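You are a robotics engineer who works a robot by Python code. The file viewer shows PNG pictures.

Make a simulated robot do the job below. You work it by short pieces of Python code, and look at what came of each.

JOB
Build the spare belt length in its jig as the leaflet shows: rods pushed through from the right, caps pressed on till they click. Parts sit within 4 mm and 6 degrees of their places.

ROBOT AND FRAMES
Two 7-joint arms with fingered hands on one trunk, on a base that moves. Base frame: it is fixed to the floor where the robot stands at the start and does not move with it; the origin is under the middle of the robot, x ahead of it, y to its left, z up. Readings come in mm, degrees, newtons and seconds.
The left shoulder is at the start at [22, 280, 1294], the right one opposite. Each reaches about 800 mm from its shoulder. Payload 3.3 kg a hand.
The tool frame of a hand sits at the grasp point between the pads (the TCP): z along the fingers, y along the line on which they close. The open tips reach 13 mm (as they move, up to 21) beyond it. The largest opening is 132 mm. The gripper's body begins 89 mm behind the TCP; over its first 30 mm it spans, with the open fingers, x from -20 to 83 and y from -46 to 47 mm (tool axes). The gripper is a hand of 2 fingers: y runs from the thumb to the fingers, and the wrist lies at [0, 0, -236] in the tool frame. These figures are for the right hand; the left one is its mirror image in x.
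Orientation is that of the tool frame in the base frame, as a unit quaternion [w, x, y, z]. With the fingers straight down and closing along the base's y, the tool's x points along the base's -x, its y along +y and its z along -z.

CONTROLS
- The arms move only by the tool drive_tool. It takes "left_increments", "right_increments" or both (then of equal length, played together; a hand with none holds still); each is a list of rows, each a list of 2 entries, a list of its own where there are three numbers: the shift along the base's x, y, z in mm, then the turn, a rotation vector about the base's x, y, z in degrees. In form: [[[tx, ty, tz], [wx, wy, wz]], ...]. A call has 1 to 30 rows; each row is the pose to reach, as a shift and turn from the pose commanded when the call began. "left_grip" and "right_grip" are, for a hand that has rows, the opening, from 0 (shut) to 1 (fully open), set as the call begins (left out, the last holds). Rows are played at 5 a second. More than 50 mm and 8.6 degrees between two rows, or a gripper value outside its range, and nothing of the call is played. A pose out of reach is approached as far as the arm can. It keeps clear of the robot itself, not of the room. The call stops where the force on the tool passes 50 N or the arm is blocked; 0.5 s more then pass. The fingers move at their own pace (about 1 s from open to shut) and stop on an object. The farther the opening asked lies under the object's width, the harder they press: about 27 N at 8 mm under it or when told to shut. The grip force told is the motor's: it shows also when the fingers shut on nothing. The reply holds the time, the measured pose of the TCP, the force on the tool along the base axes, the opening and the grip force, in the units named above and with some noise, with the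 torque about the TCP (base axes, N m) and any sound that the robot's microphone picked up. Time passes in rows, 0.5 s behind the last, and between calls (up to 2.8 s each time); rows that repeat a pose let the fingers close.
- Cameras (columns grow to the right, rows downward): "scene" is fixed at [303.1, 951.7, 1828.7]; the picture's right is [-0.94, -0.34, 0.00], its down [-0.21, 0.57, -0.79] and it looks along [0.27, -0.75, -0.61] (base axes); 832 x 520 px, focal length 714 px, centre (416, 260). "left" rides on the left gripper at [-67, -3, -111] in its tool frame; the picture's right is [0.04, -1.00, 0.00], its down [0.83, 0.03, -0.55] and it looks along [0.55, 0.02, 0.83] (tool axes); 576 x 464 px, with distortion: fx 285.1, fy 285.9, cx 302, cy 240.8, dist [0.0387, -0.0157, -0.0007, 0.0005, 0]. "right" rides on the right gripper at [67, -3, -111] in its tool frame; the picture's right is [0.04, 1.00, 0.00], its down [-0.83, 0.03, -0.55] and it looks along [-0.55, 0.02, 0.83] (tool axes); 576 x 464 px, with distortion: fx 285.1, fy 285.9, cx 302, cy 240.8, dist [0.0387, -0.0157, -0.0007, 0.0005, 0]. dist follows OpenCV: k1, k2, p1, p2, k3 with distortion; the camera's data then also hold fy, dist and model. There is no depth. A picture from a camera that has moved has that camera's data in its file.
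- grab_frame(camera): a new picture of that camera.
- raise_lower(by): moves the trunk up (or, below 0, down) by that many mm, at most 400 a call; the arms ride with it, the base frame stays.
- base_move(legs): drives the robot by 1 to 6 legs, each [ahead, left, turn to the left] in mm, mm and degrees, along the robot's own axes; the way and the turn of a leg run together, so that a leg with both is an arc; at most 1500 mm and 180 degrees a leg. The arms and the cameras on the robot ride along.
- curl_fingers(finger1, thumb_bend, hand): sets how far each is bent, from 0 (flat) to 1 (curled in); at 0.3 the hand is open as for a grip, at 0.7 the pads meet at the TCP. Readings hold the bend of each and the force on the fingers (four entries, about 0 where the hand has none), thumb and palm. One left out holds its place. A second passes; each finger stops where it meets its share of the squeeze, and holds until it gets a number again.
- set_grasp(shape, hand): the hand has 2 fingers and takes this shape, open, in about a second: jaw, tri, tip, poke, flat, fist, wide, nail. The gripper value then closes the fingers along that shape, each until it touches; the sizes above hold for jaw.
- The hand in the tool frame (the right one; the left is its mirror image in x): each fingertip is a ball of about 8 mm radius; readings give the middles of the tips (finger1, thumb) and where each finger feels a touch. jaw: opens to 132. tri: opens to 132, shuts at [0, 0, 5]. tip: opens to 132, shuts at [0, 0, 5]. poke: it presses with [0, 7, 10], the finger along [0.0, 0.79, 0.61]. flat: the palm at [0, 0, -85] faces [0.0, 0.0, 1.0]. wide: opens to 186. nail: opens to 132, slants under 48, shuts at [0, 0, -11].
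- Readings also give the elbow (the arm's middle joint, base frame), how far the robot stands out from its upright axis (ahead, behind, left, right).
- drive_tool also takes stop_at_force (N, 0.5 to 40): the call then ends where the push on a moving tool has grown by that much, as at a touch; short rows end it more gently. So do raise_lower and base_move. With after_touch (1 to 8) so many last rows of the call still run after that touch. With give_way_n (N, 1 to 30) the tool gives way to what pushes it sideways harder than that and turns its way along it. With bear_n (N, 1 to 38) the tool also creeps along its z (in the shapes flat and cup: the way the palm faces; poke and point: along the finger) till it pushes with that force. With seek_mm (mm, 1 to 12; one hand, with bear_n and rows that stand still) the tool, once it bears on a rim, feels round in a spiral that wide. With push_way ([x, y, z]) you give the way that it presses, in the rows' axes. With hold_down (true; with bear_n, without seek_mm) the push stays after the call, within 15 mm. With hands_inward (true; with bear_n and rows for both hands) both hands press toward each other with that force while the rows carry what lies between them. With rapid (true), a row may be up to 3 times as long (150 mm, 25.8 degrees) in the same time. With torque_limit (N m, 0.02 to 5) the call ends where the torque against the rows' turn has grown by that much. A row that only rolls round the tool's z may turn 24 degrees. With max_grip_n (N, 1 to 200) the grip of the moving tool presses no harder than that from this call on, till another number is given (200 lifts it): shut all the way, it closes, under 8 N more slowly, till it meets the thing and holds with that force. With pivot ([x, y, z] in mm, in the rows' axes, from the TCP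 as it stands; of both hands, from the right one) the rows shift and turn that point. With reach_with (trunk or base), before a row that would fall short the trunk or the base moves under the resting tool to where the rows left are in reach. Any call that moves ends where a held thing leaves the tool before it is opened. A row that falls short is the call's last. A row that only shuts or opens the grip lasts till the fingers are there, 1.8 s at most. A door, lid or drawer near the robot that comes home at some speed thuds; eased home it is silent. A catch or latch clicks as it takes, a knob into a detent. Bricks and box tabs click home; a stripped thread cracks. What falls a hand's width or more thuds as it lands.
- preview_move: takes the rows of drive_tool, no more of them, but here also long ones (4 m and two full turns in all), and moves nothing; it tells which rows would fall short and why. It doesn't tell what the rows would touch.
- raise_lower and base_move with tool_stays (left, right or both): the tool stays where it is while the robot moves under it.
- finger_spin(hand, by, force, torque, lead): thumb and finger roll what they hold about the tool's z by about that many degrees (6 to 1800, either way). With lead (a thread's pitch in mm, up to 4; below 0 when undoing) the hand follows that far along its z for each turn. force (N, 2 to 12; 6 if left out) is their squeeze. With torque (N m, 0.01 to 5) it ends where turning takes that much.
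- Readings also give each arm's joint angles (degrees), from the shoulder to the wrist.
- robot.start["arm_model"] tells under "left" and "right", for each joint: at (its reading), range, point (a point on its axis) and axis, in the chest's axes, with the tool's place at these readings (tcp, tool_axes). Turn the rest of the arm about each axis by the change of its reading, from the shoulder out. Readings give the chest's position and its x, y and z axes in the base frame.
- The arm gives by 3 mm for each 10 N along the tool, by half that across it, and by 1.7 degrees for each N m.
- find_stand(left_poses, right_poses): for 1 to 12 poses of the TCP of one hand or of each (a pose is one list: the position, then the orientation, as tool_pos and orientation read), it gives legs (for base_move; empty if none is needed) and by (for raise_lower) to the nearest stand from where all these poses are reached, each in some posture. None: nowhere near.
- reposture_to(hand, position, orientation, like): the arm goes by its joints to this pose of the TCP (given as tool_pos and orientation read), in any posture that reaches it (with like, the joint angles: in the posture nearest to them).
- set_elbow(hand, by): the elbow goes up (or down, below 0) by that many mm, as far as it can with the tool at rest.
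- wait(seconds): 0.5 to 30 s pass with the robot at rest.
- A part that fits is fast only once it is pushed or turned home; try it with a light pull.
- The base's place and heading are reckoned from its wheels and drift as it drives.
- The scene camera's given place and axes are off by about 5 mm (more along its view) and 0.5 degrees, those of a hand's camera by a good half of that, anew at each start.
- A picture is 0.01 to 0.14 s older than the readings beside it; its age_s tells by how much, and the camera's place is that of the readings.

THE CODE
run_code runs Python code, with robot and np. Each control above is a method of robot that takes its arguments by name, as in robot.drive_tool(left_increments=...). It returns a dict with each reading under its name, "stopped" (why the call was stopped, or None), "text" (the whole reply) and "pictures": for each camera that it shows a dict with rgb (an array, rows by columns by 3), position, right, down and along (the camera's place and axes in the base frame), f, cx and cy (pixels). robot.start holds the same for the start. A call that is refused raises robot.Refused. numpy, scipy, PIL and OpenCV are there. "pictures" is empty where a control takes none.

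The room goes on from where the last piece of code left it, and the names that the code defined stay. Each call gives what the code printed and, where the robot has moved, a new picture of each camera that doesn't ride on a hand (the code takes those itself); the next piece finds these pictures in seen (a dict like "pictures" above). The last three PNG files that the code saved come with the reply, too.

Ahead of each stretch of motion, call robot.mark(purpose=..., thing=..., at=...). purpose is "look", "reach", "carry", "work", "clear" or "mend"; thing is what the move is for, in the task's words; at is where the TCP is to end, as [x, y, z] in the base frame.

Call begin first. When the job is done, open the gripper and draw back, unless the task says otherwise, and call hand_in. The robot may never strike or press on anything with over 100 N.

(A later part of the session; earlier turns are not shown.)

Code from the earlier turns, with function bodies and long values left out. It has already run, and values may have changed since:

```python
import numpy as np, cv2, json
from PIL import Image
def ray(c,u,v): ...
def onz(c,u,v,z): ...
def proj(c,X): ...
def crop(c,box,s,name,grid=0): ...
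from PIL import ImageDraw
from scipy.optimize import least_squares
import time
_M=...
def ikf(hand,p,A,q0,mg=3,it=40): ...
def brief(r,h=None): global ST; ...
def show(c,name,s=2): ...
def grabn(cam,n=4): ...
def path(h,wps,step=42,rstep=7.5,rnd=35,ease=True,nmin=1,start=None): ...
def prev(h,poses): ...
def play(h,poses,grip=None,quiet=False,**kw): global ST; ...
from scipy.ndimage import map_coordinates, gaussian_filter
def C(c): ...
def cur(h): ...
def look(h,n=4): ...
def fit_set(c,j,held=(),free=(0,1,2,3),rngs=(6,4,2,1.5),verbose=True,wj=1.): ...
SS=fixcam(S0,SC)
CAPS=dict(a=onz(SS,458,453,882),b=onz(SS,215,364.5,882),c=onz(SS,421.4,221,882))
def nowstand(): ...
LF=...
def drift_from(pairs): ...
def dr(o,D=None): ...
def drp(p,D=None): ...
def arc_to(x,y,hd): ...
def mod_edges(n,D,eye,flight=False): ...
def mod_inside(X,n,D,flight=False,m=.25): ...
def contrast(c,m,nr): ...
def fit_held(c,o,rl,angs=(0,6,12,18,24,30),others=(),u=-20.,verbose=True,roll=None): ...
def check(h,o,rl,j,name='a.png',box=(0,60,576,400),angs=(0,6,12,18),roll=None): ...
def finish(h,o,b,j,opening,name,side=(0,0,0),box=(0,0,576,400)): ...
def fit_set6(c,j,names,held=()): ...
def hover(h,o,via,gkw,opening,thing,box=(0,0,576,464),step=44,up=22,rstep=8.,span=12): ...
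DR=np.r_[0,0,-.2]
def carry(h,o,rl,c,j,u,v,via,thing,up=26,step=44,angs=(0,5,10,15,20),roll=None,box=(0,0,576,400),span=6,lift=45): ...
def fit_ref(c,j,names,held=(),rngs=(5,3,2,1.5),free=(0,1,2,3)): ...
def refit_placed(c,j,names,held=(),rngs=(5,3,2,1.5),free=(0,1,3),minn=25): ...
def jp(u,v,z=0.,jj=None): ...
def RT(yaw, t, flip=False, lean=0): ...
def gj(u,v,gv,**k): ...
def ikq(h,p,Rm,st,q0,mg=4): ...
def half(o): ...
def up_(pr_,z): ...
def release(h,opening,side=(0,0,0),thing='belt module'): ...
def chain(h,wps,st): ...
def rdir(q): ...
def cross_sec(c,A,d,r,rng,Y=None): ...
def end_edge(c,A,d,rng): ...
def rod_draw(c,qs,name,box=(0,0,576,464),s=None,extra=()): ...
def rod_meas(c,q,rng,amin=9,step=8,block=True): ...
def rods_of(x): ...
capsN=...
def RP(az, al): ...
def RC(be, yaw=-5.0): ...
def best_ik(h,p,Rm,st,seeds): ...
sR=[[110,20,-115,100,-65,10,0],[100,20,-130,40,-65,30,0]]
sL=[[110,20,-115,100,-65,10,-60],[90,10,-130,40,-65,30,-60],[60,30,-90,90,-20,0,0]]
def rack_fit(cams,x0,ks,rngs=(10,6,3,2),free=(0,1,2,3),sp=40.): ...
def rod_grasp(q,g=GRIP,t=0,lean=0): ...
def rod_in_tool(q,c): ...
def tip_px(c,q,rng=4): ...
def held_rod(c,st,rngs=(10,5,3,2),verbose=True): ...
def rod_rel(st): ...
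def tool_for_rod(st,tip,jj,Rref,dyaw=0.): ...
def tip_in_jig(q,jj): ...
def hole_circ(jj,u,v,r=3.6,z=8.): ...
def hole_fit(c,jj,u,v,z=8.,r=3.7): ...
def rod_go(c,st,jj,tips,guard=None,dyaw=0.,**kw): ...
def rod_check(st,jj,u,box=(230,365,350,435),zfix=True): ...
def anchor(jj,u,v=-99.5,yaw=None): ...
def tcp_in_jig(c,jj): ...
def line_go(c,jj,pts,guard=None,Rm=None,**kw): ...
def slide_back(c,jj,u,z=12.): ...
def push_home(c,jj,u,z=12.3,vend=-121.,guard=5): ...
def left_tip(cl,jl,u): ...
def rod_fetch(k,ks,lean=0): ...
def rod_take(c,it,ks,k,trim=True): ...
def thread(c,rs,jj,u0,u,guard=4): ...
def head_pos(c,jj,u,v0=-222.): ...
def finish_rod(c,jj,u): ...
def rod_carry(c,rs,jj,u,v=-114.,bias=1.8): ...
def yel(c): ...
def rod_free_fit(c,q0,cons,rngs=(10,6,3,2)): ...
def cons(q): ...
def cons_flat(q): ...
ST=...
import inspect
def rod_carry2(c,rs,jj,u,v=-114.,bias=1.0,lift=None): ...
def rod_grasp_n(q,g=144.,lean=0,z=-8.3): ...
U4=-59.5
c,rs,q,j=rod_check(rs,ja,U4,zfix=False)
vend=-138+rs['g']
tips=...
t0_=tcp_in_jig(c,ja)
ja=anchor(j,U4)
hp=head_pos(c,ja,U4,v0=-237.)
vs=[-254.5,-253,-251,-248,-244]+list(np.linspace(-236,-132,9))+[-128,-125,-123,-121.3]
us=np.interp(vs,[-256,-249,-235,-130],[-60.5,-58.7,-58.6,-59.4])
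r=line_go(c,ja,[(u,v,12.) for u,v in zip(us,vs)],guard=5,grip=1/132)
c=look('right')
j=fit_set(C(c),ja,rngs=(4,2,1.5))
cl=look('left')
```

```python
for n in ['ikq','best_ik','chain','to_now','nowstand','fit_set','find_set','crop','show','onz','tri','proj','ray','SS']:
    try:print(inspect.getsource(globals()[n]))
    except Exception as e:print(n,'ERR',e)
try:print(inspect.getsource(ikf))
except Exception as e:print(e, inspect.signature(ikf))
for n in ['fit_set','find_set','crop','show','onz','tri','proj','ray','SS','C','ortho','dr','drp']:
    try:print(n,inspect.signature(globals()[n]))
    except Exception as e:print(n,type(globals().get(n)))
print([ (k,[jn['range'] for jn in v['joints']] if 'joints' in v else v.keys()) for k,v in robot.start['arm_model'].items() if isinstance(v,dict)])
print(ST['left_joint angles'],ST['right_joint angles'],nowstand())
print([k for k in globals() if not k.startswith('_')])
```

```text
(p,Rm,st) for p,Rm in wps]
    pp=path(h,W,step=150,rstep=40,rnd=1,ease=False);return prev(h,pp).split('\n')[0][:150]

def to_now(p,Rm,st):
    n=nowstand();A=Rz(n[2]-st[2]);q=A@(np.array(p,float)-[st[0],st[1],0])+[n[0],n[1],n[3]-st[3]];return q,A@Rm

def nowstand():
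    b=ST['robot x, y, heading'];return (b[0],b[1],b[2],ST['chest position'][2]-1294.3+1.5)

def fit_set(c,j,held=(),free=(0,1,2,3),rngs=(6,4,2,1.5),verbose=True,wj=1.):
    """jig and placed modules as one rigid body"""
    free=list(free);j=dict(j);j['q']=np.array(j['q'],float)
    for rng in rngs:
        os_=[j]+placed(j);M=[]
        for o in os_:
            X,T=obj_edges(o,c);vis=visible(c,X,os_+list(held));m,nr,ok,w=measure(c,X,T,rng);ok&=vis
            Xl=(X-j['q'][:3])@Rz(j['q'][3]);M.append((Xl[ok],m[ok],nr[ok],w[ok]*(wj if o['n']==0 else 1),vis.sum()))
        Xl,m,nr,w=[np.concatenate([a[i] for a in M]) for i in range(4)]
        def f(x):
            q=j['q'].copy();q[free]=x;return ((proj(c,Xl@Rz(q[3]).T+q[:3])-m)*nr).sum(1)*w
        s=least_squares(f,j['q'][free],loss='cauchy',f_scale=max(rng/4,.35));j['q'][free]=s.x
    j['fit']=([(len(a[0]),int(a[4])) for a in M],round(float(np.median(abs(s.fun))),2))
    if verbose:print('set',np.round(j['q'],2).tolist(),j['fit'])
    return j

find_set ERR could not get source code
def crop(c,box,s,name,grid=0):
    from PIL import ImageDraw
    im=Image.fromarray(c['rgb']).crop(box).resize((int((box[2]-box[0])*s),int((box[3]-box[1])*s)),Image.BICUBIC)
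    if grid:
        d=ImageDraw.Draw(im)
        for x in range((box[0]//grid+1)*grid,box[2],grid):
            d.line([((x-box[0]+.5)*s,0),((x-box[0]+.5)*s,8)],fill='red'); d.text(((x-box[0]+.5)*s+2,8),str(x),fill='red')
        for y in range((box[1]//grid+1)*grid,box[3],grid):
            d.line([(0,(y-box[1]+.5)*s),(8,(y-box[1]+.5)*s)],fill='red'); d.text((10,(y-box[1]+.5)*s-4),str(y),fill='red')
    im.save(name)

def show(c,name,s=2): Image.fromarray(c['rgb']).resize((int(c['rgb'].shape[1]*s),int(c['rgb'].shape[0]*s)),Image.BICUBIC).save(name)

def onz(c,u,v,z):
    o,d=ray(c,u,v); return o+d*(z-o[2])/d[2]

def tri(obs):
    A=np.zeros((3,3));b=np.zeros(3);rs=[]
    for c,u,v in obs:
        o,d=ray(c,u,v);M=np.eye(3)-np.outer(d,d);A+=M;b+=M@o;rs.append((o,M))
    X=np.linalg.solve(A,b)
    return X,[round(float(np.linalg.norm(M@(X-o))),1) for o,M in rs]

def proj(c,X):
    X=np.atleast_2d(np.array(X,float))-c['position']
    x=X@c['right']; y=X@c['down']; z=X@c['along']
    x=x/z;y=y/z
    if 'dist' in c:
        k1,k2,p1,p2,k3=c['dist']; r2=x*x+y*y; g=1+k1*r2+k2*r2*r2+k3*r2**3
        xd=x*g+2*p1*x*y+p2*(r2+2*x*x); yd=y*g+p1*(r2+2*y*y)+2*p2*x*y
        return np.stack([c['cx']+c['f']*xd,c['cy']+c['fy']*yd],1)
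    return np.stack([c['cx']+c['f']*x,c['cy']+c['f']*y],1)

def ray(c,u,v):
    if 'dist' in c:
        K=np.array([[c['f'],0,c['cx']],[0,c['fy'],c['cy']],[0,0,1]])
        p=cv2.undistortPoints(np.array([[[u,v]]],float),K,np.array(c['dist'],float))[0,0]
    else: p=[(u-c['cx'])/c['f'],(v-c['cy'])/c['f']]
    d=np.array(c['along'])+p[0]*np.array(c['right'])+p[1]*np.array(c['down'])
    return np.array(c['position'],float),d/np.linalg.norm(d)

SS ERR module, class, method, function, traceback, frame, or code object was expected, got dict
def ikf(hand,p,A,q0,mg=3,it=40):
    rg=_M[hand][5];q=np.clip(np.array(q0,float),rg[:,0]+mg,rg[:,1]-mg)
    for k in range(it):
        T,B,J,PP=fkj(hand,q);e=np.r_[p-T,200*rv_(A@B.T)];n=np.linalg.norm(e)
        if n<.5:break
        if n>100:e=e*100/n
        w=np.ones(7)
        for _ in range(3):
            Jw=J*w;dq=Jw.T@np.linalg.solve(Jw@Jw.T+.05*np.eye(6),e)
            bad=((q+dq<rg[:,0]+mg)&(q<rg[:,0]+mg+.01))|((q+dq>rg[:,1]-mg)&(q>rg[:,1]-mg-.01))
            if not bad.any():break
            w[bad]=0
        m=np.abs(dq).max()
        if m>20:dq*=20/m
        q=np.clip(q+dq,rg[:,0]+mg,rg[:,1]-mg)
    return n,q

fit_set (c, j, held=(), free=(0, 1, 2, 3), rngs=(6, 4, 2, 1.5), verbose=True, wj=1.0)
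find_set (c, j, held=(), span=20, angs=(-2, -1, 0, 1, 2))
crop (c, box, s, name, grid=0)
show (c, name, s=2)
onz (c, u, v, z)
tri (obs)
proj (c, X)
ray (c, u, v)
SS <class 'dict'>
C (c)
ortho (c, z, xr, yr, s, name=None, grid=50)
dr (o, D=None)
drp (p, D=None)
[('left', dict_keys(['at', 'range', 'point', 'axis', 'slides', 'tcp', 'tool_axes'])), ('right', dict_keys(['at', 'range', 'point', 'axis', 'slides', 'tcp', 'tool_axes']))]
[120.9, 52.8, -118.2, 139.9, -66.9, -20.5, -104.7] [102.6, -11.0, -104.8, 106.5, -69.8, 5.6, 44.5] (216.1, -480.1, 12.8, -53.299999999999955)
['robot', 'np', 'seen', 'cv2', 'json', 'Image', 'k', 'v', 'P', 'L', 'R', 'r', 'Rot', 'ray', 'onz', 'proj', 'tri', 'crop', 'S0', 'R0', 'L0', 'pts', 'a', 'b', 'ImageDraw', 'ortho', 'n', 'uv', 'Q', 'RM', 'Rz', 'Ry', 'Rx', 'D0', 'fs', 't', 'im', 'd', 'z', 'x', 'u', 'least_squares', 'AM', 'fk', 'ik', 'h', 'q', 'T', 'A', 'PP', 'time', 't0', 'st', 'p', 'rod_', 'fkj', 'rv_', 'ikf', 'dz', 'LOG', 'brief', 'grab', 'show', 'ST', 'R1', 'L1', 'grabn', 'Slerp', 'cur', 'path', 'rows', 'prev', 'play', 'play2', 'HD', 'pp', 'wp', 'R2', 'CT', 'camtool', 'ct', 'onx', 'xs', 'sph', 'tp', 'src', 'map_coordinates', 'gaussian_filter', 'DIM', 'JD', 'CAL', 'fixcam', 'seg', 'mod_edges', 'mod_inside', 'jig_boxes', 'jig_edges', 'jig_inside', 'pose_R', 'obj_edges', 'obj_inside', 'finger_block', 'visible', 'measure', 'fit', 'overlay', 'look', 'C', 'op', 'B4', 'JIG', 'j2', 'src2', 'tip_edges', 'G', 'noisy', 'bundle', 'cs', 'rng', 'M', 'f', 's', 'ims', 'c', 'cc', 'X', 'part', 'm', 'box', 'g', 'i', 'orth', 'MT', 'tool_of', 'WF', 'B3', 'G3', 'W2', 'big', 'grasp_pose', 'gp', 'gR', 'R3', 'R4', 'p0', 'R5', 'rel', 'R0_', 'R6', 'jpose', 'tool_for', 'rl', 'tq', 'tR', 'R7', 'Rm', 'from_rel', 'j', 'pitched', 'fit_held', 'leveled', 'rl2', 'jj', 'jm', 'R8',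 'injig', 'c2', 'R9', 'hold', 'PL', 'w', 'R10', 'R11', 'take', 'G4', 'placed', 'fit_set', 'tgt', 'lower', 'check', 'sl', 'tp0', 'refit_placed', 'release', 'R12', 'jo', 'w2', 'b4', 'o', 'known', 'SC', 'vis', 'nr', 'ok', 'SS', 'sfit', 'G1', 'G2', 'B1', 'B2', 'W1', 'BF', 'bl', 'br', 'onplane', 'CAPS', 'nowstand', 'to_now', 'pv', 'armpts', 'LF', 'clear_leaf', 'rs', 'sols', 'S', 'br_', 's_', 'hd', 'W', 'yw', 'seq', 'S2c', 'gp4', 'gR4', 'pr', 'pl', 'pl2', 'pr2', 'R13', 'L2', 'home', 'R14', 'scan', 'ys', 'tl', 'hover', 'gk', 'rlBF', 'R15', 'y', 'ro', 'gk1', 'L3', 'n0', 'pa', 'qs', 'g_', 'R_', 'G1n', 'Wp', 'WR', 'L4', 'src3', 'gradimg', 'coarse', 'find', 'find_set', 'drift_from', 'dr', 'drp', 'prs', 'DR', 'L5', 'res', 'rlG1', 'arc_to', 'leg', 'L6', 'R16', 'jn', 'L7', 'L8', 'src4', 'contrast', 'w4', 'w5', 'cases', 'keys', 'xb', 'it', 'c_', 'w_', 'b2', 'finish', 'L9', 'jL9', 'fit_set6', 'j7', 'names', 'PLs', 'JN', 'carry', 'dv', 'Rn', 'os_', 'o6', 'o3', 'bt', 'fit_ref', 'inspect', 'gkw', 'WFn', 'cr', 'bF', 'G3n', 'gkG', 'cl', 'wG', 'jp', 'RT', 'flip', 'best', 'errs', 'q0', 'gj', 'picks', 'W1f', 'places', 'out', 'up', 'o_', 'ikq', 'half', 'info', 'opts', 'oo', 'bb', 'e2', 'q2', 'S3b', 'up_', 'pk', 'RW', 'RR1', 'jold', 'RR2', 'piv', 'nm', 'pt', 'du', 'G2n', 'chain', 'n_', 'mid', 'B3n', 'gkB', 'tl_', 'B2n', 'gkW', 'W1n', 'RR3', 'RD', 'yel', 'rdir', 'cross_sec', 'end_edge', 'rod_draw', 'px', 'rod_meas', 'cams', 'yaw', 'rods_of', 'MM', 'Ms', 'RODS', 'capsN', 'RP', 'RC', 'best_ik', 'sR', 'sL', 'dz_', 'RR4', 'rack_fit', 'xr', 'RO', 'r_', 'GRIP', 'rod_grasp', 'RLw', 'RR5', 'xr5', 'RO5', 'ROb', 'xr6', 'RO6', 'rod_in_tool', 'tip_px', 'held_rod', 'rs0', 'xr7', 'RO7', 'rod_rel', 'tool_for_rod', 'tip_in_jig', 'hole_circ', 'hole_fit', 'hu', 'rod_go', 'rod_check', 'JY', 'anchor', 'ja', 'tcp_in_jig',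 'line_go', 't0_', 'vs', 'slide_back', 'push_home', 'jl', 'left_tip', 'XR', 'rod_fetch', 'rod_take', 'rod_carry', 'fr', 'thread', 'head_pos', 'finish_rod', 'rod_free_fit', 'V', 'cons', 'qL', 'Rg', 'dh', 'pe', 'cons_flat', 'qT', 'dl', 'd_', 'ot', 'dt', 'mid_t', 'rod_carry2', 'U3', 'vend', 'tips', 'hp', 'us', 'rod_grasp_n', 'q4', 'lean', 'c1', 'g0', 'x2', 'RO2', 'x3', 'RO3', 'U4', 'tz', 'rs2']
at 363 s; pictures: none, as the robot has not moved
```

```python
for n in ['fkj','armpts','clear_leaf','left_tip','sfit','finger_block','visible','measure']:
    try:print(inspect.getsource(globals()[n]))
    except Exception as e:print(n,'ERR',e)
print(_M['left'][5].tolist(),_M['right'][5].tolist());print(sL,sR,capsN,CAPS,LF,DR)
print(ST['chest position'],ST['trunk travel left (down, up)'],ST['stands out'])
print(SS.keys())
```

```text
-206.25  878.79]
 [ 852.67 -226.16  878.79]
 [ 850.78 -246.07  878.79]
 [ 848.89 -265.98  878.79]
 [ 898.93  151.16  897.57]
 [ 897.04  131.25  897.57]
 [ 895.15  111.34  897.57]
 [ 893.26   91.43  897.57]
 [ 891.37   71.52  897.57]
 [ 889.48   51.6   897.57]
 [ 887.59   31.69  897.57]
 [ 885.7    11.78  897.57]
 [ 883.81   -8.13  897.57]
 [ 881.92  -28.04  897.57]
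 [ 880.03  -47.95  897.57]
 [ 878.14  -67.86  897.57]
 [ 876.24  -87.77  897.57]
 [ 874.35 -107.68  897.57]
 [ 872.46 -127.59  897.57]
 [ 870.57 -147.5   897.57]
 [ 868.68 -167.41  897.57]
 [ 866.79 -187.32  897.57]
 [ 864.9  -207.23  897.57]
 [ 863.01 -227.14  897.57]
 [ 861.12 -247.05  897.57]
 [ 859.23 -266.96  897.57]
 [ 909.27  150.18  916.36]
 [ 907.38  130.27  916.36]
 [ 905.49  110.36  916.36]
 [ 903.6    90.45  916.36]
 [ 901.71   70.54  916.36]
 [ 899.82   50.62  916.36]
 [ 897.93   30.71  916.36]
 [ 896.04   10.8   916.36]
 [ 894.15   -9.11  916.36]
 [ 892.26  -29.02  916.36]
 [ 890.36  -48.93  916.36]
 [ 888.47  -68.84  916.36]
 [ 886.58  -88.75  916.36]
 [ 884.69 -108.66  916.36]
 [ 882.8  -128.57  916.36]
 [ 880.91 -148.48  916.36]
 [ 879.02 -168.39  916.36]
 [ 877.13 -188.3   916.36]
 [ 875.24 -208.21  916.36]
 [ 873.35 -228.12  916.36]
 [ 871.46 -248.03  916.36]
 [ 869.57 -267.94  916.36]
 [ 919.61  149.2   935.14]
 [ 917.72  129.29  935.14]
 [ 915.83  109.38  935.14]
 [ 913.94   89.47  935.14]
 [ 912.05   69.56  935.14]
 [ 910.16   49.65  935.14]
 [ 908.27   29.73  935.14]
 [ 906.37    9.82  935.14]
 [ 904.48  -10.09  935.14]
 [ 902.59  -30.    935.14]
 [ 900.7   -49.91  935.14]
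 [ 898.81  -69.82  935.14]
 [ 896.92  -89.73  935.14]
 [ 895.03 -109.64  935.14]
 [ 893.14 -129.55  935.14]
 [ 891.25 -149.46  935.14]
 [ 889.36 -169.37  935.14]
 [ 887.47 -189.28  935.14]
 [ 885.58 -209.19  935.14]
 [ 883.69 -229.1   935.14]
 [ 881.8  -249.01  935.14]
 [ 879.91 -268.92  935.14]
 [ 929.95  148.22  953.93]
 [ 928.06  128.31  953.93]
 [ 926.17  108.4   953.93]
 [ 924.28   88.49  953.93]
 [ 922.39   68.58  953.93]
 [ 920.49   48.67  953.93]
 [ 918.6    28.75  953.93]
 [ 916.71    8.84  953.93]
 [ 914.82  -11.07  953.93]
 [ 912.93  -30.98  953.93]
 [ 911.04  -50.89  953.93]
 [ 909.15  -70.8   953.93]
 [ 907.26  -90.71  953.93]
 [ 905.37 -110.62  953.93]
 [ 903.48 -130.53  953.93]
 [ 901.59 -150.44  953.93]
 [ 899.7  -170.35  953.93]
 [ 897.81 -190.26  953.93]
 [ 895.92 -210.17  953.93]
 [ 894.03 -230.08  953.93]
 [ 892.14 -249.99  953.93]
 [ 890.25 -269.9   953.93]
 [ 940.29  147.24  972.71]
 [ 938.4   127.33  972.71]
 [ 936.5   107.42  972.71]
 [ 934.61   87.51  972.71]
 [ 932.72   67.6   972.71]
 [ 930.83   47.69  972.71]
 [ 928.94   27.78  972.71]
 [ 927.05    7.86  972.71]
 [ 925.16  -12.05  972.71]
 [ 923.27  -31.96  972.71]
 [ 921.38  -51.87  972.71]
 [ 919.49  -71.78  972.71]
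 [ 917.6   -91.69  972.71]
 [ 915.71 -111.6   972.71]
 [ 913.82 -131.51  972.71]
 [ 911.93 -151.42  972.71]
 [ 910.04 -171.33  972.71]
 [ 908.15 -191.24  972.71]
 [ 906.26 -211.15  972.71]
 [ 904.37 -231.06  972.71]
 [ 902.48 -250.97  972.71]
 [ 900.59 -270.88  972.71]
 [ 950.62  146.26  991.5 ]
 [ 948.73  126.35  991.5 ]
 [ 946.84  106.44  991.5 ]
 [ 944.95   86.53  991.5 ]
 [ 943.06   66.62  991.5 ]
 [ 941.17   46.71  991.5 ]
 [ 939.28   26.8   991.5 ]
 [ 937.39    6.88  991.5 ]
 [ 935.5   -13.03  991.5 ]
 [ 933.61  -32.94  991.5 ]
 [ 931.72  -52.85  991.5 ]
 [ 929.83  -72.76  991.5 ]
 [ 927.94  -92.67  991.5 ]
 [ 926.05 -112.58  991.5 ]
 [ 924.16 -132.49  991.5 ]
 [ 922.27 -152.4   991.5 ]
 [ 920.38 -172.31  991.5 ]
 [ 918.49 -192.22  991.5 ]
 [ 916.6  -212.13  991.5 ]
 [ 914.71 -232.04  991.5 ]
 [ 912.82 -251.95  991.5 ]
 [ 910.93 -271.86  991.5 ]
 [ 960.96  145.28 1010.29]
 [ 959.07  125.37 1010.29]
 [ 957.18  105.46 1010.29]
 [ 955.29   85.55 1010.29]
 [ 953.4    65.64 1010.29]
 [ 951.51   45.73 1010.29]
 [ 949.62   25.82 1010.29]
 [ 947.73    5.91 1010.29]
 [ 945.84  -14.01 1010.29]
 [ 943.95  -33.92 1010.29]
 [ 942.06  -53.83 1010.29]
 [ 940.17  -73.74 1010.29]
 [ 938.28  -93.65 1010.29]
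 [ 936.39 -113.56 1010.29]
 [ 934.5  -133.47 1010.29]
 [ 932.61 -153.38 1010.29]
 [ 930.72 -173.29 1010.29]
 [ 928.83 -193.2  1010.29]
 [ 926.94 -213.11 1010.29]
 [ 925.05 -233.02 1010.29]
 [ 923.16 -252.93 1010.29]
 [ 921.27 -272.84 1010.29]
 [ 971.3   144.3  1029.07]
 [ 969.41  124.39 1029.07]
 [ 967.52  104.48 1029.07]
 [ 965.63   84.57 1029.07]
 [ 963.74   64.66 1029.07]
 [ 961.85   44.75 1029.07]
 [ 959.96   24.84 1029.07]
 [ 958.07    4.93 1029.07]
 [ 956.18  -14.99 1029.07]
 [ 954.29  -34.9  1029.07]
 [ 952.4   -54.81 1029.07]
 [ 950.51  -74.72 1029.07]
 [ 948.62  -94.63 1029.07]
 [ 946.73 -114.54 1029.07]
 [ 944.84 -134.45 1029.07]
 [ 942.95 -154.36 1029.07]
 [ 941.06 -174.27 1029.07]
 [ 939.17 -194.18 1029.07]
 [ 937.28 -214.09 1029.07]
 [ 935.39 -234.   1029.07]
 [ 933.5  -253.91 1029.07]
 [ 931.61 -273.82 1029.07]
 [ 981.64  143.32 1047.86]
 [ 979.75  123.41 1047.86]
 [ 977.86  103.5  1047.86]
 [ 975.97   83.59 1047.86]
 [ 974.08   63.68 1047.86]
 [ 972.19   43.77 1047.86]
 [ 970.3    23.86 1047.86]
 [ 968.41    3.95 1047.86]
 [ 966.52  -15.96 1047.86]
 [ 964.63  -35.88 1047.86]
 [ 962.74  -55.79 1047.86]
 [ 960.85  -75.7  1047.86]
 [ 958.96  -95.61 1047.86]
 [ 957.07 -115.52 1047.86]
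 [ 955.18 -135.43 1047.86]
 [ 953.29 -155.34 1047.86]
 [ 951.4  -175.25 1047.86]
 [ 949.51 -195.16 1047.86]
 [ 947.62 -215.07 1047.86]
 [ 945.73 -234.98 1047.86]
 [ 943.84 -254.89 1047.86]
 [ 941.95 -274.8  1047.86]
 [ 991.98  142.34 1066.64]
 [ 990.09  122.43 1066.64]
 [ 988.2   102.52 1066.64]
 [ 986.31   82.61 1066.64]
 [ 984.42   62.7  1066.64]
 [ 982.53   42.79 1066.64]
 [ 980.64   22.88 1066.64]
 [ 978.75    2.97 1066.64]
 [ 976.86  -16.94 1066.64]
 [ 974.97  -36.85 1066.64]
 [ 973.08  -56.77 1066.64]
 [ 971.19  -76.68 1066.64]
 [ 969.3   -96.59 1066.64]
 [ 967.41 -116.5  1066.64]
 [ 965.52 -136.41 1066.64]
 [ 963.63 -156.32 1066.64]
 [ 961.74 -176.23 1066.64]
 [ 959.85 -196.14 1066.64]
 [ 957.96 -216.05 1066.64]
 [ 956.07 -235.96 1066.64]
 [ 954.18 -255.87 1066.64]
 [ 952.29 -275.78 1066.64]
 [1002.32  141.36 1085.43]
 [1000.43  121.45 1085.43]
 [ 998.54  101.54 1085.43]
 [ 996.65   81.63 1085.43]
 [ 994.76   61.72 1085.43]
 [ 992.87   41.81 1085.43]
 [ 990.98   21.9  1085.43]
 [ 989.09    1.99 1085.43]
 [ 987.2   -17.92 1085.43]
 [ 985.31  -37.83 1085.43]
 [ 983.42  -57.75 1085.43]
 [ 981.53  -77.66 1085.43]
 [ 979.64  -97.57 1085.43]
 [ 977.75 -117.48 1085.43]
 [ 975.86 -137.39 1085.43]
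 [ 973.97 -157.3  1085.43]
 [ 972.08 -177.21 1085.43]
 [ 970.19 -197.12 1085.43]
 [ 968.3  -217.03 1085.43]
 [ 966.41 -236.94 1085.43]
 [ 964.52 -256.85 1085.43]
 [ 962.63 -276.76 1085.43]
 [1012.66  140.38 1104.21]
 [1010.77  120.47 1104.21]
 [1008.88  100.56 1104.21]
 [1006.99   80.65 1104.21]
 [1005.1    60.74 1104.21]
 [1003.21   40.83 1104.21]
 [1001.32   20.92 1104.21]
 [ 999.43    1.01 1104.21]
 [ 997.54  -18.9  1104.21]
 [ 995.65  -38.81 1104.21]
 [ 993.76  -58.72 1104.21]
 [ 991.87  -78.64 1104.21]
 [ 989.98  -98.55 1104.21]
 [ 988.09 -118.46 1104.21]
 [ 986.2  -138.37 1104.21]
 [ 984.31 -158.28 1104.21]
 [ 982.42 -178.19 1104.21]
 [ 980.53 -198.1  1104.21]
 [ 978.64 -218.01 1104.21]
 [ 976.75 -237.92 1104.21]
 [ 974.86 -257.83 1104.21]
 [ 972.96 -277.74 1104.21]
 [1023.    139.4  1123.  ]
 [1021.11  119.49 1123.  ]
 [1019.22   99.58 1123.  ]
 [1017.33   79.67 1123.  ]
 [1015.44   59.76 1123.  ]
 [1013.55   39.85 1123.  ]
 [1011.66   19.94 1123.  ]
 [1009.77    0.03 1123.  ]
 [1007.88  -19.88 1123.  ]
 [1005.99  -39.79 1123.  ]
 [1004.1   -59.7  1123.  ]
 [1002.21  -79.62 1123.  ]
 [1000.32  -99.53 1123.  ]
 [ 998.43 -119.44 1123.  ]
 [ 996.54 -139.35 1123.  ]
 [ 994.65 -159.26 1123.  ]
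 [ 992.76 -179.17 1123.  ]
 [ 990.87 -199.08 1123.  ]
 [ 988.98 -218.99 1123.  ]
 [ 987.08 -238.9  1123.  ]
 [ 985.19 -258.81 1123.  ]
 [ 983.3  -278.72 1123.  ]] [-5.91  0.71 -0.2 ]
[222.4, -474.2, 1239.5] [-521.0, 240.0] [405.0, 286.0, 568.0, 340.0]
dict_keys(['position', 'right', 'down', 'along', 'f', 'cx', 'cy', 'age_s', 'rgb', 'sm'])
at 363 s; pictures: none, as the robot has not moved
```

```python
print(_M['left'][5].tolist(),_M['right'][5].tolist());print(sL,sR,capsN,CAPS)
sc=grabn('scene',6);print({k:(v if k not in('rgb','sm') else 0) for k,v in SS.items()})
ims=[]
for (x0,y0) in [(458,457),(215,369),(422,225),(363,222)]:
    ims.append(np.array(Image.fromarray(sc['rgb']).crop((x0-16,y0-16,x0+16,y0+16)).resize((320,320),Image.BICUBIC)))
Image.fromarray(np.hstack(ims)).save('a.png')
```

```text
[[-66.0, 170.0], [-16.0, 147.0], [-147.0, 147.0], [2.0, 144.0], [-84.0, 84.0], [-115.0, 115.0], [-172.0, 172.0]] [[-66.0, 170.0], [-16.0, 147.0], [-147.0, 147.0], [2.0, 144.0], [-84.0, 84.0], [-115.0, 115.0], [-172.0, 172.0]]
[[110, 20, -115, 100, -65, 10, -60], [90, 10, -130, 40, -65, 30, -60], [60, 30, -90, 90, -20, 0, 0]] [[110, 20, -115, 100, -65, 10, 0], [100, 20, -130, 40, -65, 30, 0]] {'a': array([471.85, 251.84, 860.  ]), 'b': array([945.95, 209.32, 860.  ]), 'c': array([ 738.78, -347.85,  860.  ])} {'a': array([476.88, 252.8 , 882.  ]), 'b': array([951.13, 211.94, 882.  ]), 'c': array([ 745.9 , -345.95,  882.  ])}
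{'position': array([ 300.19,  950.09, 1828.98]), 'right': array([-0.94, -0.33, -0.  ]), 'down': array([-0.2 ,  0.58, -0.79]), 'along': array([ 0.26, -0.75, -0.61]), 'f': 714.3, 'cx': 416.0, 'cy': 260.0, 'age_s': 0.088, 'rgb': 0, 'sm': 0}
at 363 s; pictures: a.png
```

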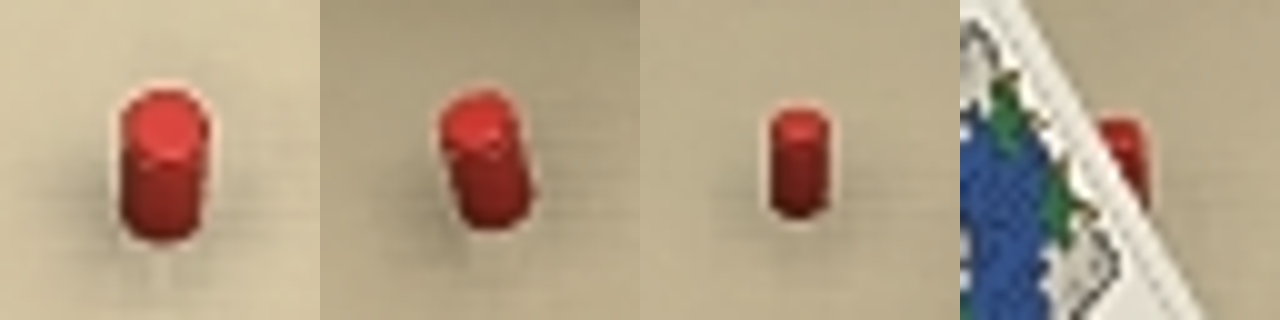

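```python
JJ=dict(j,q=np.array([537.0,-309.0,909.3,-4.5]))
CP={'a':np.array([474.,252.]),'b':np.array([948.,210.]),'c':np.array([741.,-347.]),'d':np.array([872.,-309.])}
UH=[60.5,21.,-19.2,-59.3]
BZ=4.8
def pick_pose(xy,az,al,z=874.):
    Rm=RP(az,al);return np.r_[xy,z]-Rm@[0,0,BZ],Rm
def place_pose(u,v,al,jj=None,z=8.):
    jj=JJ if jj is None else jj
    Rm=RC(90-al,jj['q'][3]);return jp(u,v,z,jj)-Rm@[0,0,BZ],Rm
def back_pose(u,t,v=-122.5,jj=None,z=8.):
    jj=JJ if jj is None else jj
    Rm=RT(jj['q'][3],t);return jp(u,v,z,jj)-Rm@[0,0,BZ],Rm
def margin(h,q):
    rg=_M[h][5];m=np.minimum(q-rg[:,0],rg[:,1]-q);m[3]=min(q[3]-12,rg[3,1]-q[3]+6);return m.min()
def solve(h,p,Rm,st,seeds):
    best=(-99,None)
    for s in seeds:
        for mg in (16,9,4):
            e,q=ikq(h,p,Rm,st,s,mg=mg)
            if e<1.5:
                m=margin(h,q)
                if m>best[0]:best=(m,q)
                break
        else:
            if best[1] is None:best=(max(best[0],-min(e,98)),None)
    return best
def edge_x(y):return 392+(y+40)*(35/430)
qL0=np.array(ST['left_joint angles']);qR0=np.array(ST['right_joint angles'])
st=(236,-400,-10,-55)
for al in (35,45,55):
  for u in (60.5,-59.3):
    print(al,u,[ (round(m,1),None if q is None else np.round(q).tolist()) for m,q in [solve('left',*place_pose(u,114,al),st,[s]) for s in ([110,20,-115,100,-65,10,60],[110,20,-115,100,-65,10,-100],[60,40,-60,100,0,0,100])]])
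for cp,az in (('c',0),('c',-20),('d',20),('d',10)):
    print(cp,az,[ (round(m,1),None if q is None else np.round(q).tolist()) for m,q in [solve('left',*pick_pose(CP[cp],az,45),st,[s]) for s in (qL0,sL[1])]])
for t in (0,15,30):
  print(t,[ (round(m,1),None if q is None else np.round(q).tolist()) for m,q in [solve('right',*back_pose(u,t),st,[qR0]) for u in UH]])
```

```text
35 60.5 [(np.float64(23.3), [90.0, 73.0, -124.0, 104.0, -22.0, 36.0, -46.0]), (np.float64(44.9), [74.0, 74.0, -102.0, 104.0, -31.0, 35.0, -50.0]), (np.float64(18.2), [93.0, 72.0, -129.0, 104.0, -19.0, 36.0, -45.0])]
35 -59.3 [(np.float64(23.2), [67.0, 92.0, -107.0, 127.0, -26.0, 25.0, -55.0]), (np.float64(23.2), [77.0, 92.0, -116.0, 127.0, -27.0, 25.0, -55.0]), (np.float64(23.2), [62.0, 92.0, -102.0, 127.0, -26.0, 25.0, -55.0])]
45 60.5 [(np.float64(22.3), [98.0, 71.0, -125.0, 110.0, -31.0, 26.0, -42.0]), (np.float64(40.2), [82.0, 73.0, -104.0, 110.0, -40.0, 24.0, -45.0]), (np.float64(16.0), [102.0, 70.0, -131.0, 111.0, -29.0, 26.0, -41.0])]
45 -59.3 [(np.float64(15.7), [89.0, 91.0, -119.0, 134.0, -37.0, 13.0, -48.0]), (np.float64(15.6), [83.0, 91.0, -114.0, 134.0, -37.0, 13.0, -48.0]), (np.float64(15.7), [73.0, 91.0, -104.0, 134.0, -37.0, 13.0, -48.0])]
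55 60.5 [(np.float64(22.1), [103.0, 67.0, -125.0, 115.0, -40.0, 17.0, -36.0]), (np.float64(35.3), [89.0, 69.0, -105.0, 115.0, -48.0, 15.0, -38.0]), (np.float64(16.0), [107.0, 66.0, -131.0, 116.0, -36.0, 17.0, -35.0])]
55 -59.3 [(np.float64(-2.9), None), (np.float64(-2.9), None), (np.float64(-2.9), None)]
c 0 [(np.float64(14.4), [91.0, -1.0, -125.0, 95.0, -70.0, -45.0, -69.0]), (np.float64(10.4), [96.0, -6.0, -134.0, 96.0, -64.0, -40.0, -64.0])]
c -20 [(np.float64(24.8), [88.0, 20.0, -122.0, 106.0, -39.0, -52.0, -117.0]), (np.float64(16.0), [94.0, 15.0, -131.0, 106.0, -36.0, -50.0, -110.0])]
d 20 [(np.float64(16.0), [75.0, 0.0, -94.0, 44.0, -58.0, -50.0, -115.0]), (np.float64(16.0), [75.0, 0.0, -94.0, 44.0, -58.0, -50.0, -116.0])]
d 10 [(np.float64(18.0), [86.0, 2.0, -123.0, 60.0, -53.0, -32.0, -99.0]), (np.float64(16.0), [88.0, 0.0, -129.0, 60.0, -51.0, -28.0, -94.0])]
0 [(np.float64(-12.4), None), (np.float64(-7.2), None), (np.float64(-5.8), None), (np.float64(-8.4), None)]
15 [(np.float64(16.0), [91.0, 0.0, -97.0, 85.0, -68.0, 4.0, -9.0]), (np.float64(16.0), [99.0, 0.0, -107.0, 99.0, -56.0, 5.0, 5.0]), (np.float64(16.0), [99.0, 0.0, -107.0, 109.0, -57.0, 0.0, 13.0]), (np.float64(16.0), [94.0, 0.0, -100.0, 117.0, -65.0, -6.0, 20.0])]
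30 [(np.float64(28.3), [93.0, 12.0, -108.0, 96.0, -43.0, 7.0, -10.0]), (np.float64(30.4), [92.0, 14.0, -107.0, 107.0, -44.0, -0.0, -5.0]), (np.float64(31.3), [91.0, 15.0, -106.0, 116.0, -45.0, -7.0, 1.0]), (np.float64(25.2), [90.0, 15.0, -105.0, 125.0, -47.0, -14.0, 8.0])]
at 363 s; pictures: none, as the robot has not moved
```

```python
t0=time.time()
seedP=[[82,73,-104,110,-40,24,-45]];seedK=[[88,15,-122,90,-50,-40,-100]];seedB=[[92,14,-107,107,-44,0,0]]
def evalst(st,caps,azs,al=45,ts=(15,25,35),us=UH):
    out={}
    for cp in caps:
        out[cp]=max([(round(solve('left',*pick_pose(CP[cp],az,al),st,seedK)[0]),az) for az in azs[cp]])
    out['pl']=[round(min(solve('left',*place_pose(u,v,al),st,seedP)[0] for v in (114,150))) for u in us]
    out['bk']=[max([(round(solve('right',*back_pose(u,t),st,seedB)[0]),-t) for t in ts]) for u in us]
    return out
for st in [(216,-480,12.8,-55),(225,-470,0,-55),(228,-440,-5,-55),(232,-420,-10,-55),(228,-440,-10,-55),(225,-470,-10,-55),(225,-470,-18,-55),(236,-380,-10,-55),(236,-380,0,-55)]:
    print(st,evalst(st,'cd',{'c':(-20,0,20),'d':(15,25)}),round(time.time()-t0))
```

```text
(216, -480, 12.8, -55) {'c': (17, -20), 'd': (-32, 15), 'pl': [24, 30, 29, 29], 'bk': [(37, -35), (33, -25), (28, -25), (22, -25)]} 0
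(225, -470, 0, -55) {'c': (24, 0), 'd': (16, 15), 'pl': [31, 32, 32, 32], 'bk': [(32, -35), (32, -35), (31, -35), (26, -35)]} 1
(228, -440, -5, -55) {'c': (20, 0), 'd': (16, 25), 'pl': [35, 36, 33, 25], 'bk': [(31, -35), (33, -35), (33, -35), (25, -35)]} 1
(232, -420, -10, -55) {'c': (17, -20), 'd': (19, 15), 'pl': [39, 34, 26, 18], 'bk': [(29, -35), (31, -35), (32, -35), (27, -35)]} 1
(228, -440, -10, -55) {'c': (16, 0), 'd': (22, 15), 'pl': [36, 37, 29, 22], 'bk': [(25, -35), (27, -35), (28, -35), (27, -35)]} 2
(225, -470, -10, -55) {'c': (18, 0), 'd': (26, 15), 'pl': [32, 33, 33, 26], 'bk': [(19, -35), (21, -35), (22, -35), (21, -35)]} 2
(225, -470, -18, -55) {'c': (16, -20), 'd': (25, 15), 'pl': [33, 34, 28, 22], 'bk': [(9, -35), (12, -35), (16, -35), (16, -35)]} 3
(236, -380, -10, -55) {'c': (21, -20), 'd': (16, 15), 'pl': [39, 30, 21, 14], 'bk': [(36, -35), (38, -35), (31, -35), (24, -25)]} 4
(236, -380, 0, -55) {'c': (19, -20), 'd': (-5, 15), 'pl': [40, 41, 31, 23], 'bk': [(38, -35), (31, -25), (26, -15), (20, -15)]} 4
at 363 s; pictures: none, as the robot has not moved
```

```python
t0=time.time()
for st in [(240,-260,0,-55),(240,-260,-12,-55),(245,-200,0,-55),(245,-200,-12,-55),(248,-150,0,-55),(248,-150,-12,-55),(245,-200,-24,-55),(250,-100,-12,-55)]:
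    print(st,evalst(st,'ab',{'a':(-90,-60,-30,0,30,60),'b':(-15,0,10)},ts=(15,30,45)),round(time.time()-t0))
```

```text
(240, -260, 0, -55) {'a': (-18, 30), 'b': (-20, 10), 'pl': [46, 39, 29, 20], 'bk': [(34, -45), (29, -45), (20, -45), (12, -45)]} 2
(240, -260, -12, -55) {'a': (-13, 30), 'b': (17, 10), 'pl': [34, 25, 16, -4], 'bk': [(36, -45), (35, -30), (33, -45), (24, -45)]} 3
(245, -200, 0, -55) {'a': (-23, 30), 'b': (1, 10), 'pl': [43, 39, 30, 22], 'bk': [(32, -45), (32, -45), (24, -45), (16, -45)]} 4
(245, -200, -12, -55) {'a': (-28, 30), 'b': (17, 10), 'pl': [34, 25, 17, -2], 'bk': [(33, -45), (33, -45), (32, -45), (27, -45)]} 5
(248, -150, 0, -55) {'a': (-33, 30), 'b': (16, 10), 'pl': [35, 38, 33, 24], 'bk': [(30, -45), (30, -45), (29, -45), (22, -45)]} 6
(248, -150, -12, -55) {'a': (-47, 30), 'b': (17, 10), 'pl': [37, 28, 20, 13], 'bk': [(30, -45), (30, -30), (30, -30), (30, -45)]} 7
(245, -200, -24, -55) {'a': (-39, 30), 'b': (16, 10), 'pl': [21, 13, -12, -32], 'bk': [(32, -45), (33, -45), (33, -30), (33, -30)]} 9
(250, -100, -12, -55) {'a': (-47, 60), 'b': (17, 0), 'pl': [41, 33, 25, 18], 'bk': [(27, -45), (28, -45), (28, -30), (28, -30)]} 9
at 363 s; pictures: none, as the robot has not moved
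```

```python
cl=look('left');cc=C(cl);p,Rm,_=cl['tool']
for nm,uv,xx in [('hubL',(146,281),-13),('hubR',(466,268),-13),('outL',(116,290),-10),('outR',(501,280),-10),('midL',(209,228),-11),('midR',(381,225),-11),('baseL',(93,440),-8),('baseR',(528,440),-8)]:
    o,d=ray(cc,*uv);o=Rm.T@(o-p);d=Rm.T@d;print(nm,np.round(o+d*(xx-o[0])/d[0],1))
seedK=[[88,15,-122,90,-50,-40,-100],[80,80,-104,110,-40,0,-100],[40,80,-60,110,0,-30,-100]]
for st in [(228,-440,-5,-55),(225,-470,0,-55),(225,-470,-10,-55),(232,-420,-10,-55)]:
    print(st,[(az,round(m),None if q is None else np.round(q).astype(int).tolist()) for az in (0,20,40,60,80) for m,q in [solve('left',*pick_pose(CP['a'],az,45),st,seedK)]])
for st in [(245,-200,-12,-55),(245,-200,-12,-120),(248,-150,-12,-55),(250,-100,-12,-55),(250,-100,-5,-55),(250,-60,-12,-55)]:
    print(st,[(az,round(m),None if q is None else np.round(q).astype(int).tolist()) for az in (0,-10,-20) for m,q in [solve('left',*pick_pose(CP['b'],az,45),st,seedK)]])
```

```text
hubL [-13.   44.2 -47.2]
hubR [-13.  -47.  -46.8]
outL [-10.   54.  -47.1]
outR [-10.  -56.3 -49. ]
midL [-11.   35.  -15.4]
midR [-11.  -30.2 -18.4]
baseL [ -8.   38.5 -85.3]
baseR [ -8.  -39.5 -87.2]
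(228, -440, -5, -55) [(0, 16, [-29, 97, -84, 72, 68, 5, -153]), (20, 17, [-8, 104, -94, 95, 52, -11, -155]), (40, 22, [21, 108, -102, 109, 28, -30, -150]), (60, 35, [21, 106, -86, 115, -4, -49, -121]), (80, 23, [26, 94, -66, 109, -61, -53, -76])]
(225, -470, 0, -55) [(0, 19, [-34, 96, -63, 64, 55, 17, -153]), (20, 19, [-11, 104, -77, 88, 39, -4, -153]), (40, 24, [20, 105, -89, 102, 15, -24, -148]), (60, 43, [24, 101, -76, 107, -14, -43, -124]), (80, 26, [78, 88, -110, 100, -58, -51, -90])]
(225, -470, -10, -55) [(0, -5, None), (20, 25, [9, 101, -120, 84, 59, -8, -146]), (40, 28, [24, 108, -116, 101, 36, -24, -144]), (60, 38, [22, 109, -98, 109, 7, -42, -121]), (80, 43, [21, 103, -76, 107, -40, -47, -82])]
(232, -420, -10, -55) [(0, 11, [18, 97, -136, 77, 72, 3, -157]), (20, 16, [-17, 102, -101, 98, 68, -17, -155]), (40, 19, [25, 109, -119, 113, 42, -32, -153]), (60, 30, [22, 109, -99, 120, 10, -52, -124]), (80, 26, [24, 100, -74, 117, -58, -55, -67])]
(245, -200, -12, -55) [(0, 17, [86, 49, -130, 59, -12, -6, -147]), (-10, 17, [84, 51, -130, 54, -6, 5, -155]), (-20, 12, [82, 49, -135, 43, 3, 20, -157])]
(245, -200, -12, -120) [(0, 17, [91, 57, -116, 67, -27, -9, -155]), (-10, 10, [100, 54, -137, 64, -13, 5, -154]), (-20, 10, [96, 54, -136, 56, -9, 18, -162])]
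(248, -150, -12, -55) [(0, 18, [79, 50, -110, 65, -21, -16, -154]), (-10, 17, [85, 49, -127, 62, -11, -3, -155]), (-20, 10, [86, 48, -137, 55, -1, 10, -156])]
(250, -100, -12, -55) [(0, 22, [80, 45, -111, 68, -24, -22, -150]), (-10, 17, [83, 47, -120, 67, -16, -11, -155]), (-20, 10, [89, 45, -137, 62, -4, 2, -154])]
(250, -100, -5, -55) [(0, 21, [80, 30, -112, 52, -24, -15, -151]), (-10, 17, [82, 32, -120, 51, -17, -3, -155]), (-20, 16, [83, 31, -131, 45, -7, 10, -156])]
(250, -60, -12, -55) [(0, 27, [81, 40, -111, 68, -27, -26, -145]), (-10, 16, [89, 40, -131, 68, -14, -14, -145]), (-20, 16, [87, 43, -130, 65, -9, -3, -156])]
at 363 s; pictures: none, as the robot has not moved
```

```python
st=nowstand()
for az in (40,50,60,70,80):
    m,q=solve('left',*pick_pose(CP['a'],az,45,876),st,seedK)
    gp,gR=pick_pose(CP['a'],az,45,876);tp,tR=place_pose(-59.3,160,45);te,_=place_pose(-59.3,112,45)
    print(az,round(m),None if q is None else np.round(q).astype(int).tolist(),chain('left',[(gp+[0,0,40],gR),(gp,gR),(gp+[0,0,50],gR),(tp,tR),(te,tR)],st))
for az in (-30,-20,-10):
    gp,gR=pick_pose(CP['c'],az,45,876)
    print('c',az,chain('left',[(tp,tR),(tp+[60,0,110],RP(az-20,30)),(gp+[0,0,90],gR),(gp,gR),(gp+[0,0,100],gR),(tp+[60,0,110],tR),(tp,tR),(te,tR)],st))

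CD=dict(r=6.5,L=22.)
def cap_sil(c,T,a,r,L,n=40):
    """silhouette samples of a cylinder: closed end centre T, axis a (towards the open end); gives (s,phi) pairs"""
    e1=np.cross(a,[0.3,0.5,0.81]);e1/=np.linalg.norm(e1);e2=np.cross(a,e1);w=c['position']-T;wx,wy,wa=w@e1,w@e2,w@a
    rho=np.hypot(wx,wy);ph0=np.arctan2(wy,wx);S=[]
    dphi=np.arccos(min(r/rho,1.))
    for ph in np.linspace(-np.pi,np.pi,n,endpoint=False):
        front=abs(ph)<dphi
        if (wa<0)!=front:S.append((0.,ph0+ph,'t'))
        if (wa>L)!=front:S.append((1.,ph0+ph,'b'))
    if rho>r:
        for s in np.linspace(.1,.9,9):S+=[(s,ph0+dphi,'s'),(s,ph0-dphi,'s')]
    return S
def cap_pts(T,a,r,L,S):
    e1=np.cross(a,[0.3,0.5,0.81]);e1/=np.linalg.norm(e1);e2=np.cross(a,e1)
    s=np.array([x[0] for x in S])[:,None];ph=np.array([x[1] for x in S])[:,None];side=np.array([x[2]=='s' for x in S])[:,None]
    X=T+s*L*a+r*(np.cos(ph)*e1+np.sin(ph)*e2);Tn=np.where(side,a,-np.sin(ph)*e1+np.cos(ph)*e2);return X,Tn
def cap_meas(c,T,a,r,L,rng):
    S=cap_sil(c,T,a,r,L);X,Tn=cap_pts(T,a,r,L,S);uv=proj(c,X);t=proj(c,X+Tn*.1)-uv;t/=np.linalg.norm(t,axis=1)[:,None]+1e-12
    nr=np.c_[-t[:,1],t[:,0]];cen=proj(c,T+a*L/2)[0];nr*=np.sign(((uv-cen)*nr).sum(1))[:,None]
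    im=c['rgb'].astype(float);ss=np.arange(-rng-3,rng+3.01,.25);out=[]
    for k in range(len(S)):
        Pp=uv[k]+ss[:,None]*nr[k];pr=np.stack([map_coordinates(im[...,i],[Pp[:,1],Pp[:,0]],order=1,mode='nearest') for i in range(3)],1)
        red=(pr[:,0]-pr[:,1])/(pr[:,0]+pr[:,1]+20);g=np.gradient(gaussian_filter(pr[:,1],2));best=None
        for i in range(12,len(ss)-12):
            if red[i-10]>.3 and red[i+11]<.2 and pr[i+11,1]>pr[i+11,2]*1.02 and pr[i+11,1]>70 and g[i]>=g[i-1] and g[i]>=g[i+1] and g[i]>1.5 and (best is None or g[i]>g[best]):best=i
        if best is not None:
            i=best;dd=.5*(g[i-1]-g[i+1])/(g[i-1]-2*g[i]+g[i+1]-1e-9);out.append((S[k],uv[k]+(ss[i]+.25*dd)*nr[k],nr[k]))
    return out,len(S)
def red_blobs(c,amin=12):
    im=c['rgb'].astype(float);m=(((im[...,0]-im[...,1])/(im[...,0]+im[...,1]+20)>.33)&(im[...,0]>im[...,2]*1.8)&(im[...,1]<im[...,2]*1.7+15)).astype(np.uint8)
    n,lab,stt,cen=cv2.connectedComponentsWithStats(m);return [(cen[i],stt[i,4]) for i in range(1,n) if stt[i,4]>=amin]
def cap_fit(cams,geo,x0,rngs=(6,3,2),prior=None,verbose=True):
    """geo(x,i)->T,a,r,L"""
    x=np.array(x0,float)
    for rng in rngs:
        MM=[cap_meas(c_,*geo(x,i),rng) for i,c_ in enumerate(cams)]
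        def f(z):
            o=[]
            for i,(c_,(M,_)) in enumerate(zip(cams,MM)):
                if not M:continue
                X,_=cap_pts(*geo(z,i),[m[0] for m in M]);o+=list(((proj(c_,X)-np.array([m[1] for m in M]))*np.array([m[2] for m in M])).sum(1))
            return np.r_[o,(z-np.array(x0))*(.01 if prior is None else np.array(prior))]
        s=least_squares(f,x,loss='soft_l1',f_scale=.4);x=s.x
    if verbose:print('cap',np.round(x,2).tolist(),[(len(M),n) for M,n in MM],round(float(np.median(abs(s.fun))),2))
    return x
def cap_draw(c,caps,name,box=None,s=8,extra=()):
    if box is None:
        T,a,r,L=caps[0];m=proj(c,T+a*L/2)[0];box=(int(m[0]-65),int(m[1]-50),int(m[0]+65),int(m[1]+50))
    im=Image.fromarray(c['rgb']).crop(box).resize((int((box[2]-box[0])*s),int((box[3]-box[1])*s)),Image.BICUBIC);d=ImageDraw.Draw(im)
    tf=lambda X:[tuple(v) for v in (proj(c,X)-box[:2]+.5)*s]
    for T,a,r,L in caps:
        for e in (0.,1.):d.line(tf(cap_pts(T,a,r,L,[(e,ph,'t') for ph in np.linspace(0,2*np.pi,41)])[0]),fill='cyan' if e else 'lime')
    for X in extra:d.line(tf(X),fill='magenta')
    im.save(name)
DOWN=np.array([0,0,-1.])
def cap_on_table(c,xy,z=860.,free_size=False):
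    cc=C(c);m=proj(cc,np.r_[xy,z+CD['L']/2])[0];B=sorted(red_blobs(cc),key=lambda b:np.linalg.norm(b[0]-m));P0=onz(cc,*B[0][0],z+CD['L']/2)
    if free_size:
        geo=lambda x,i:(np.array([x[0],x[1],z+x[3]]),DOWN,x[2],x[3]);x=cap_fit([cc],geo,[P0[0],P0[1],CD['r'],CD['L']])
    else:
        geo=lambda x,i:(np.array([x[0],x[1],z+CD['L']]),DOWN,CD['r'],CD['L']);x=cap_fit([cc],geo,P0[:2])
    return x,geo(x,0)
sc=dict(SS,rgb=grabn('scene',6)['rgb'])
for k in 'abc':
    B=sorted(red_blobs(sc,6),key=lambda b:np.linalg.norm(b[0]-proj(sc,np.r_[CP[k],871])[0]));P0=onz(sc,*B[0][0],871)
    x=cap_fit([sc],lambda x,i:(np.array([x[0],x[1],860+x[3]]),DOWN,x[2],x[3]),[P0[0],P0[1],6.5,22],rngs=(2,1.5,1))
```

```text
40 16 [92, 86, -131, 92, -11, -23, -156] every row is in reach
50 26 [76, 84, -111, 94, -20, -34, -146] every row is in reach
60 37 [78, 79, -110, 93, -31, -42, -131] every row is in reach
70 38 [80, 72, -109, 89, -45, -46, -113] every row is in reach
80 25 [81, 64, -109, 82, -59, -45, -96] every row is in reach
c -30 every row is in reach
c -20 every row is in reach
c -10 every row is in reach
cap [476.88, 252.33, 6.9, 21.33] [(58, 58)] 0.09
cap [952.67, 212.49, 6.65, 21.88] [(58, 58)] 0.09
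cap [745.83, -346.29, 6.8, 21.52] [(58, 58)] 0.03
at 363 s; pictures: scene
```

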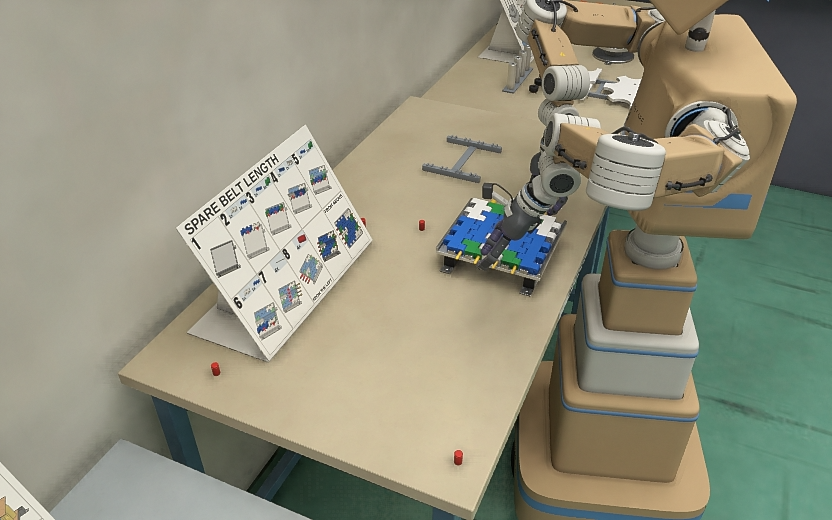

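```python
CD['r']=6.9
gp,gR=pick_pose(CP['a'],70,45,876)
pp=path('left',[(gp+[-8,-25,62],gR),(gp+[0,0,38],gR)],rnd=30,step=44);print(len(pp),prev('left',pp).split('\n')[0])
robot.mark(purpose='reach',thing='red cap',at=gp.tolist())
play('left',pp,grip=30/132)
cl=look('left');x,geo=cap_on_table(cl,CP['a'],free_size=True);x,geo=cap_on_table(cl,CP['a']);cap_draw(C(cl),[geo],'a.png');show(cl,'b.png',1.5)
```

```text
11 every row is in reach
stopped=None t=365.9 base=[216.1, -480.1, 12.8]
 left: pos=[471.0, 247.3, 919.7] q=[0.311, -0.533, 0.755, 0.222] F=[0.1, -0.3, -1.3] M=[0.0, -0.03, 0.03] w=30.0 gf=0.0 j=[101.4, 73.8, -124.7, 97.2, -55.3, -44.4, -104.2]
cap [464.44, 256.35, 7.72, 2.0] [(53, 58)] 0.06
cap [464.24, 252.12] [(42, 58)] 0.12
at 366 s; pictures: scene, a.png, b.png
```

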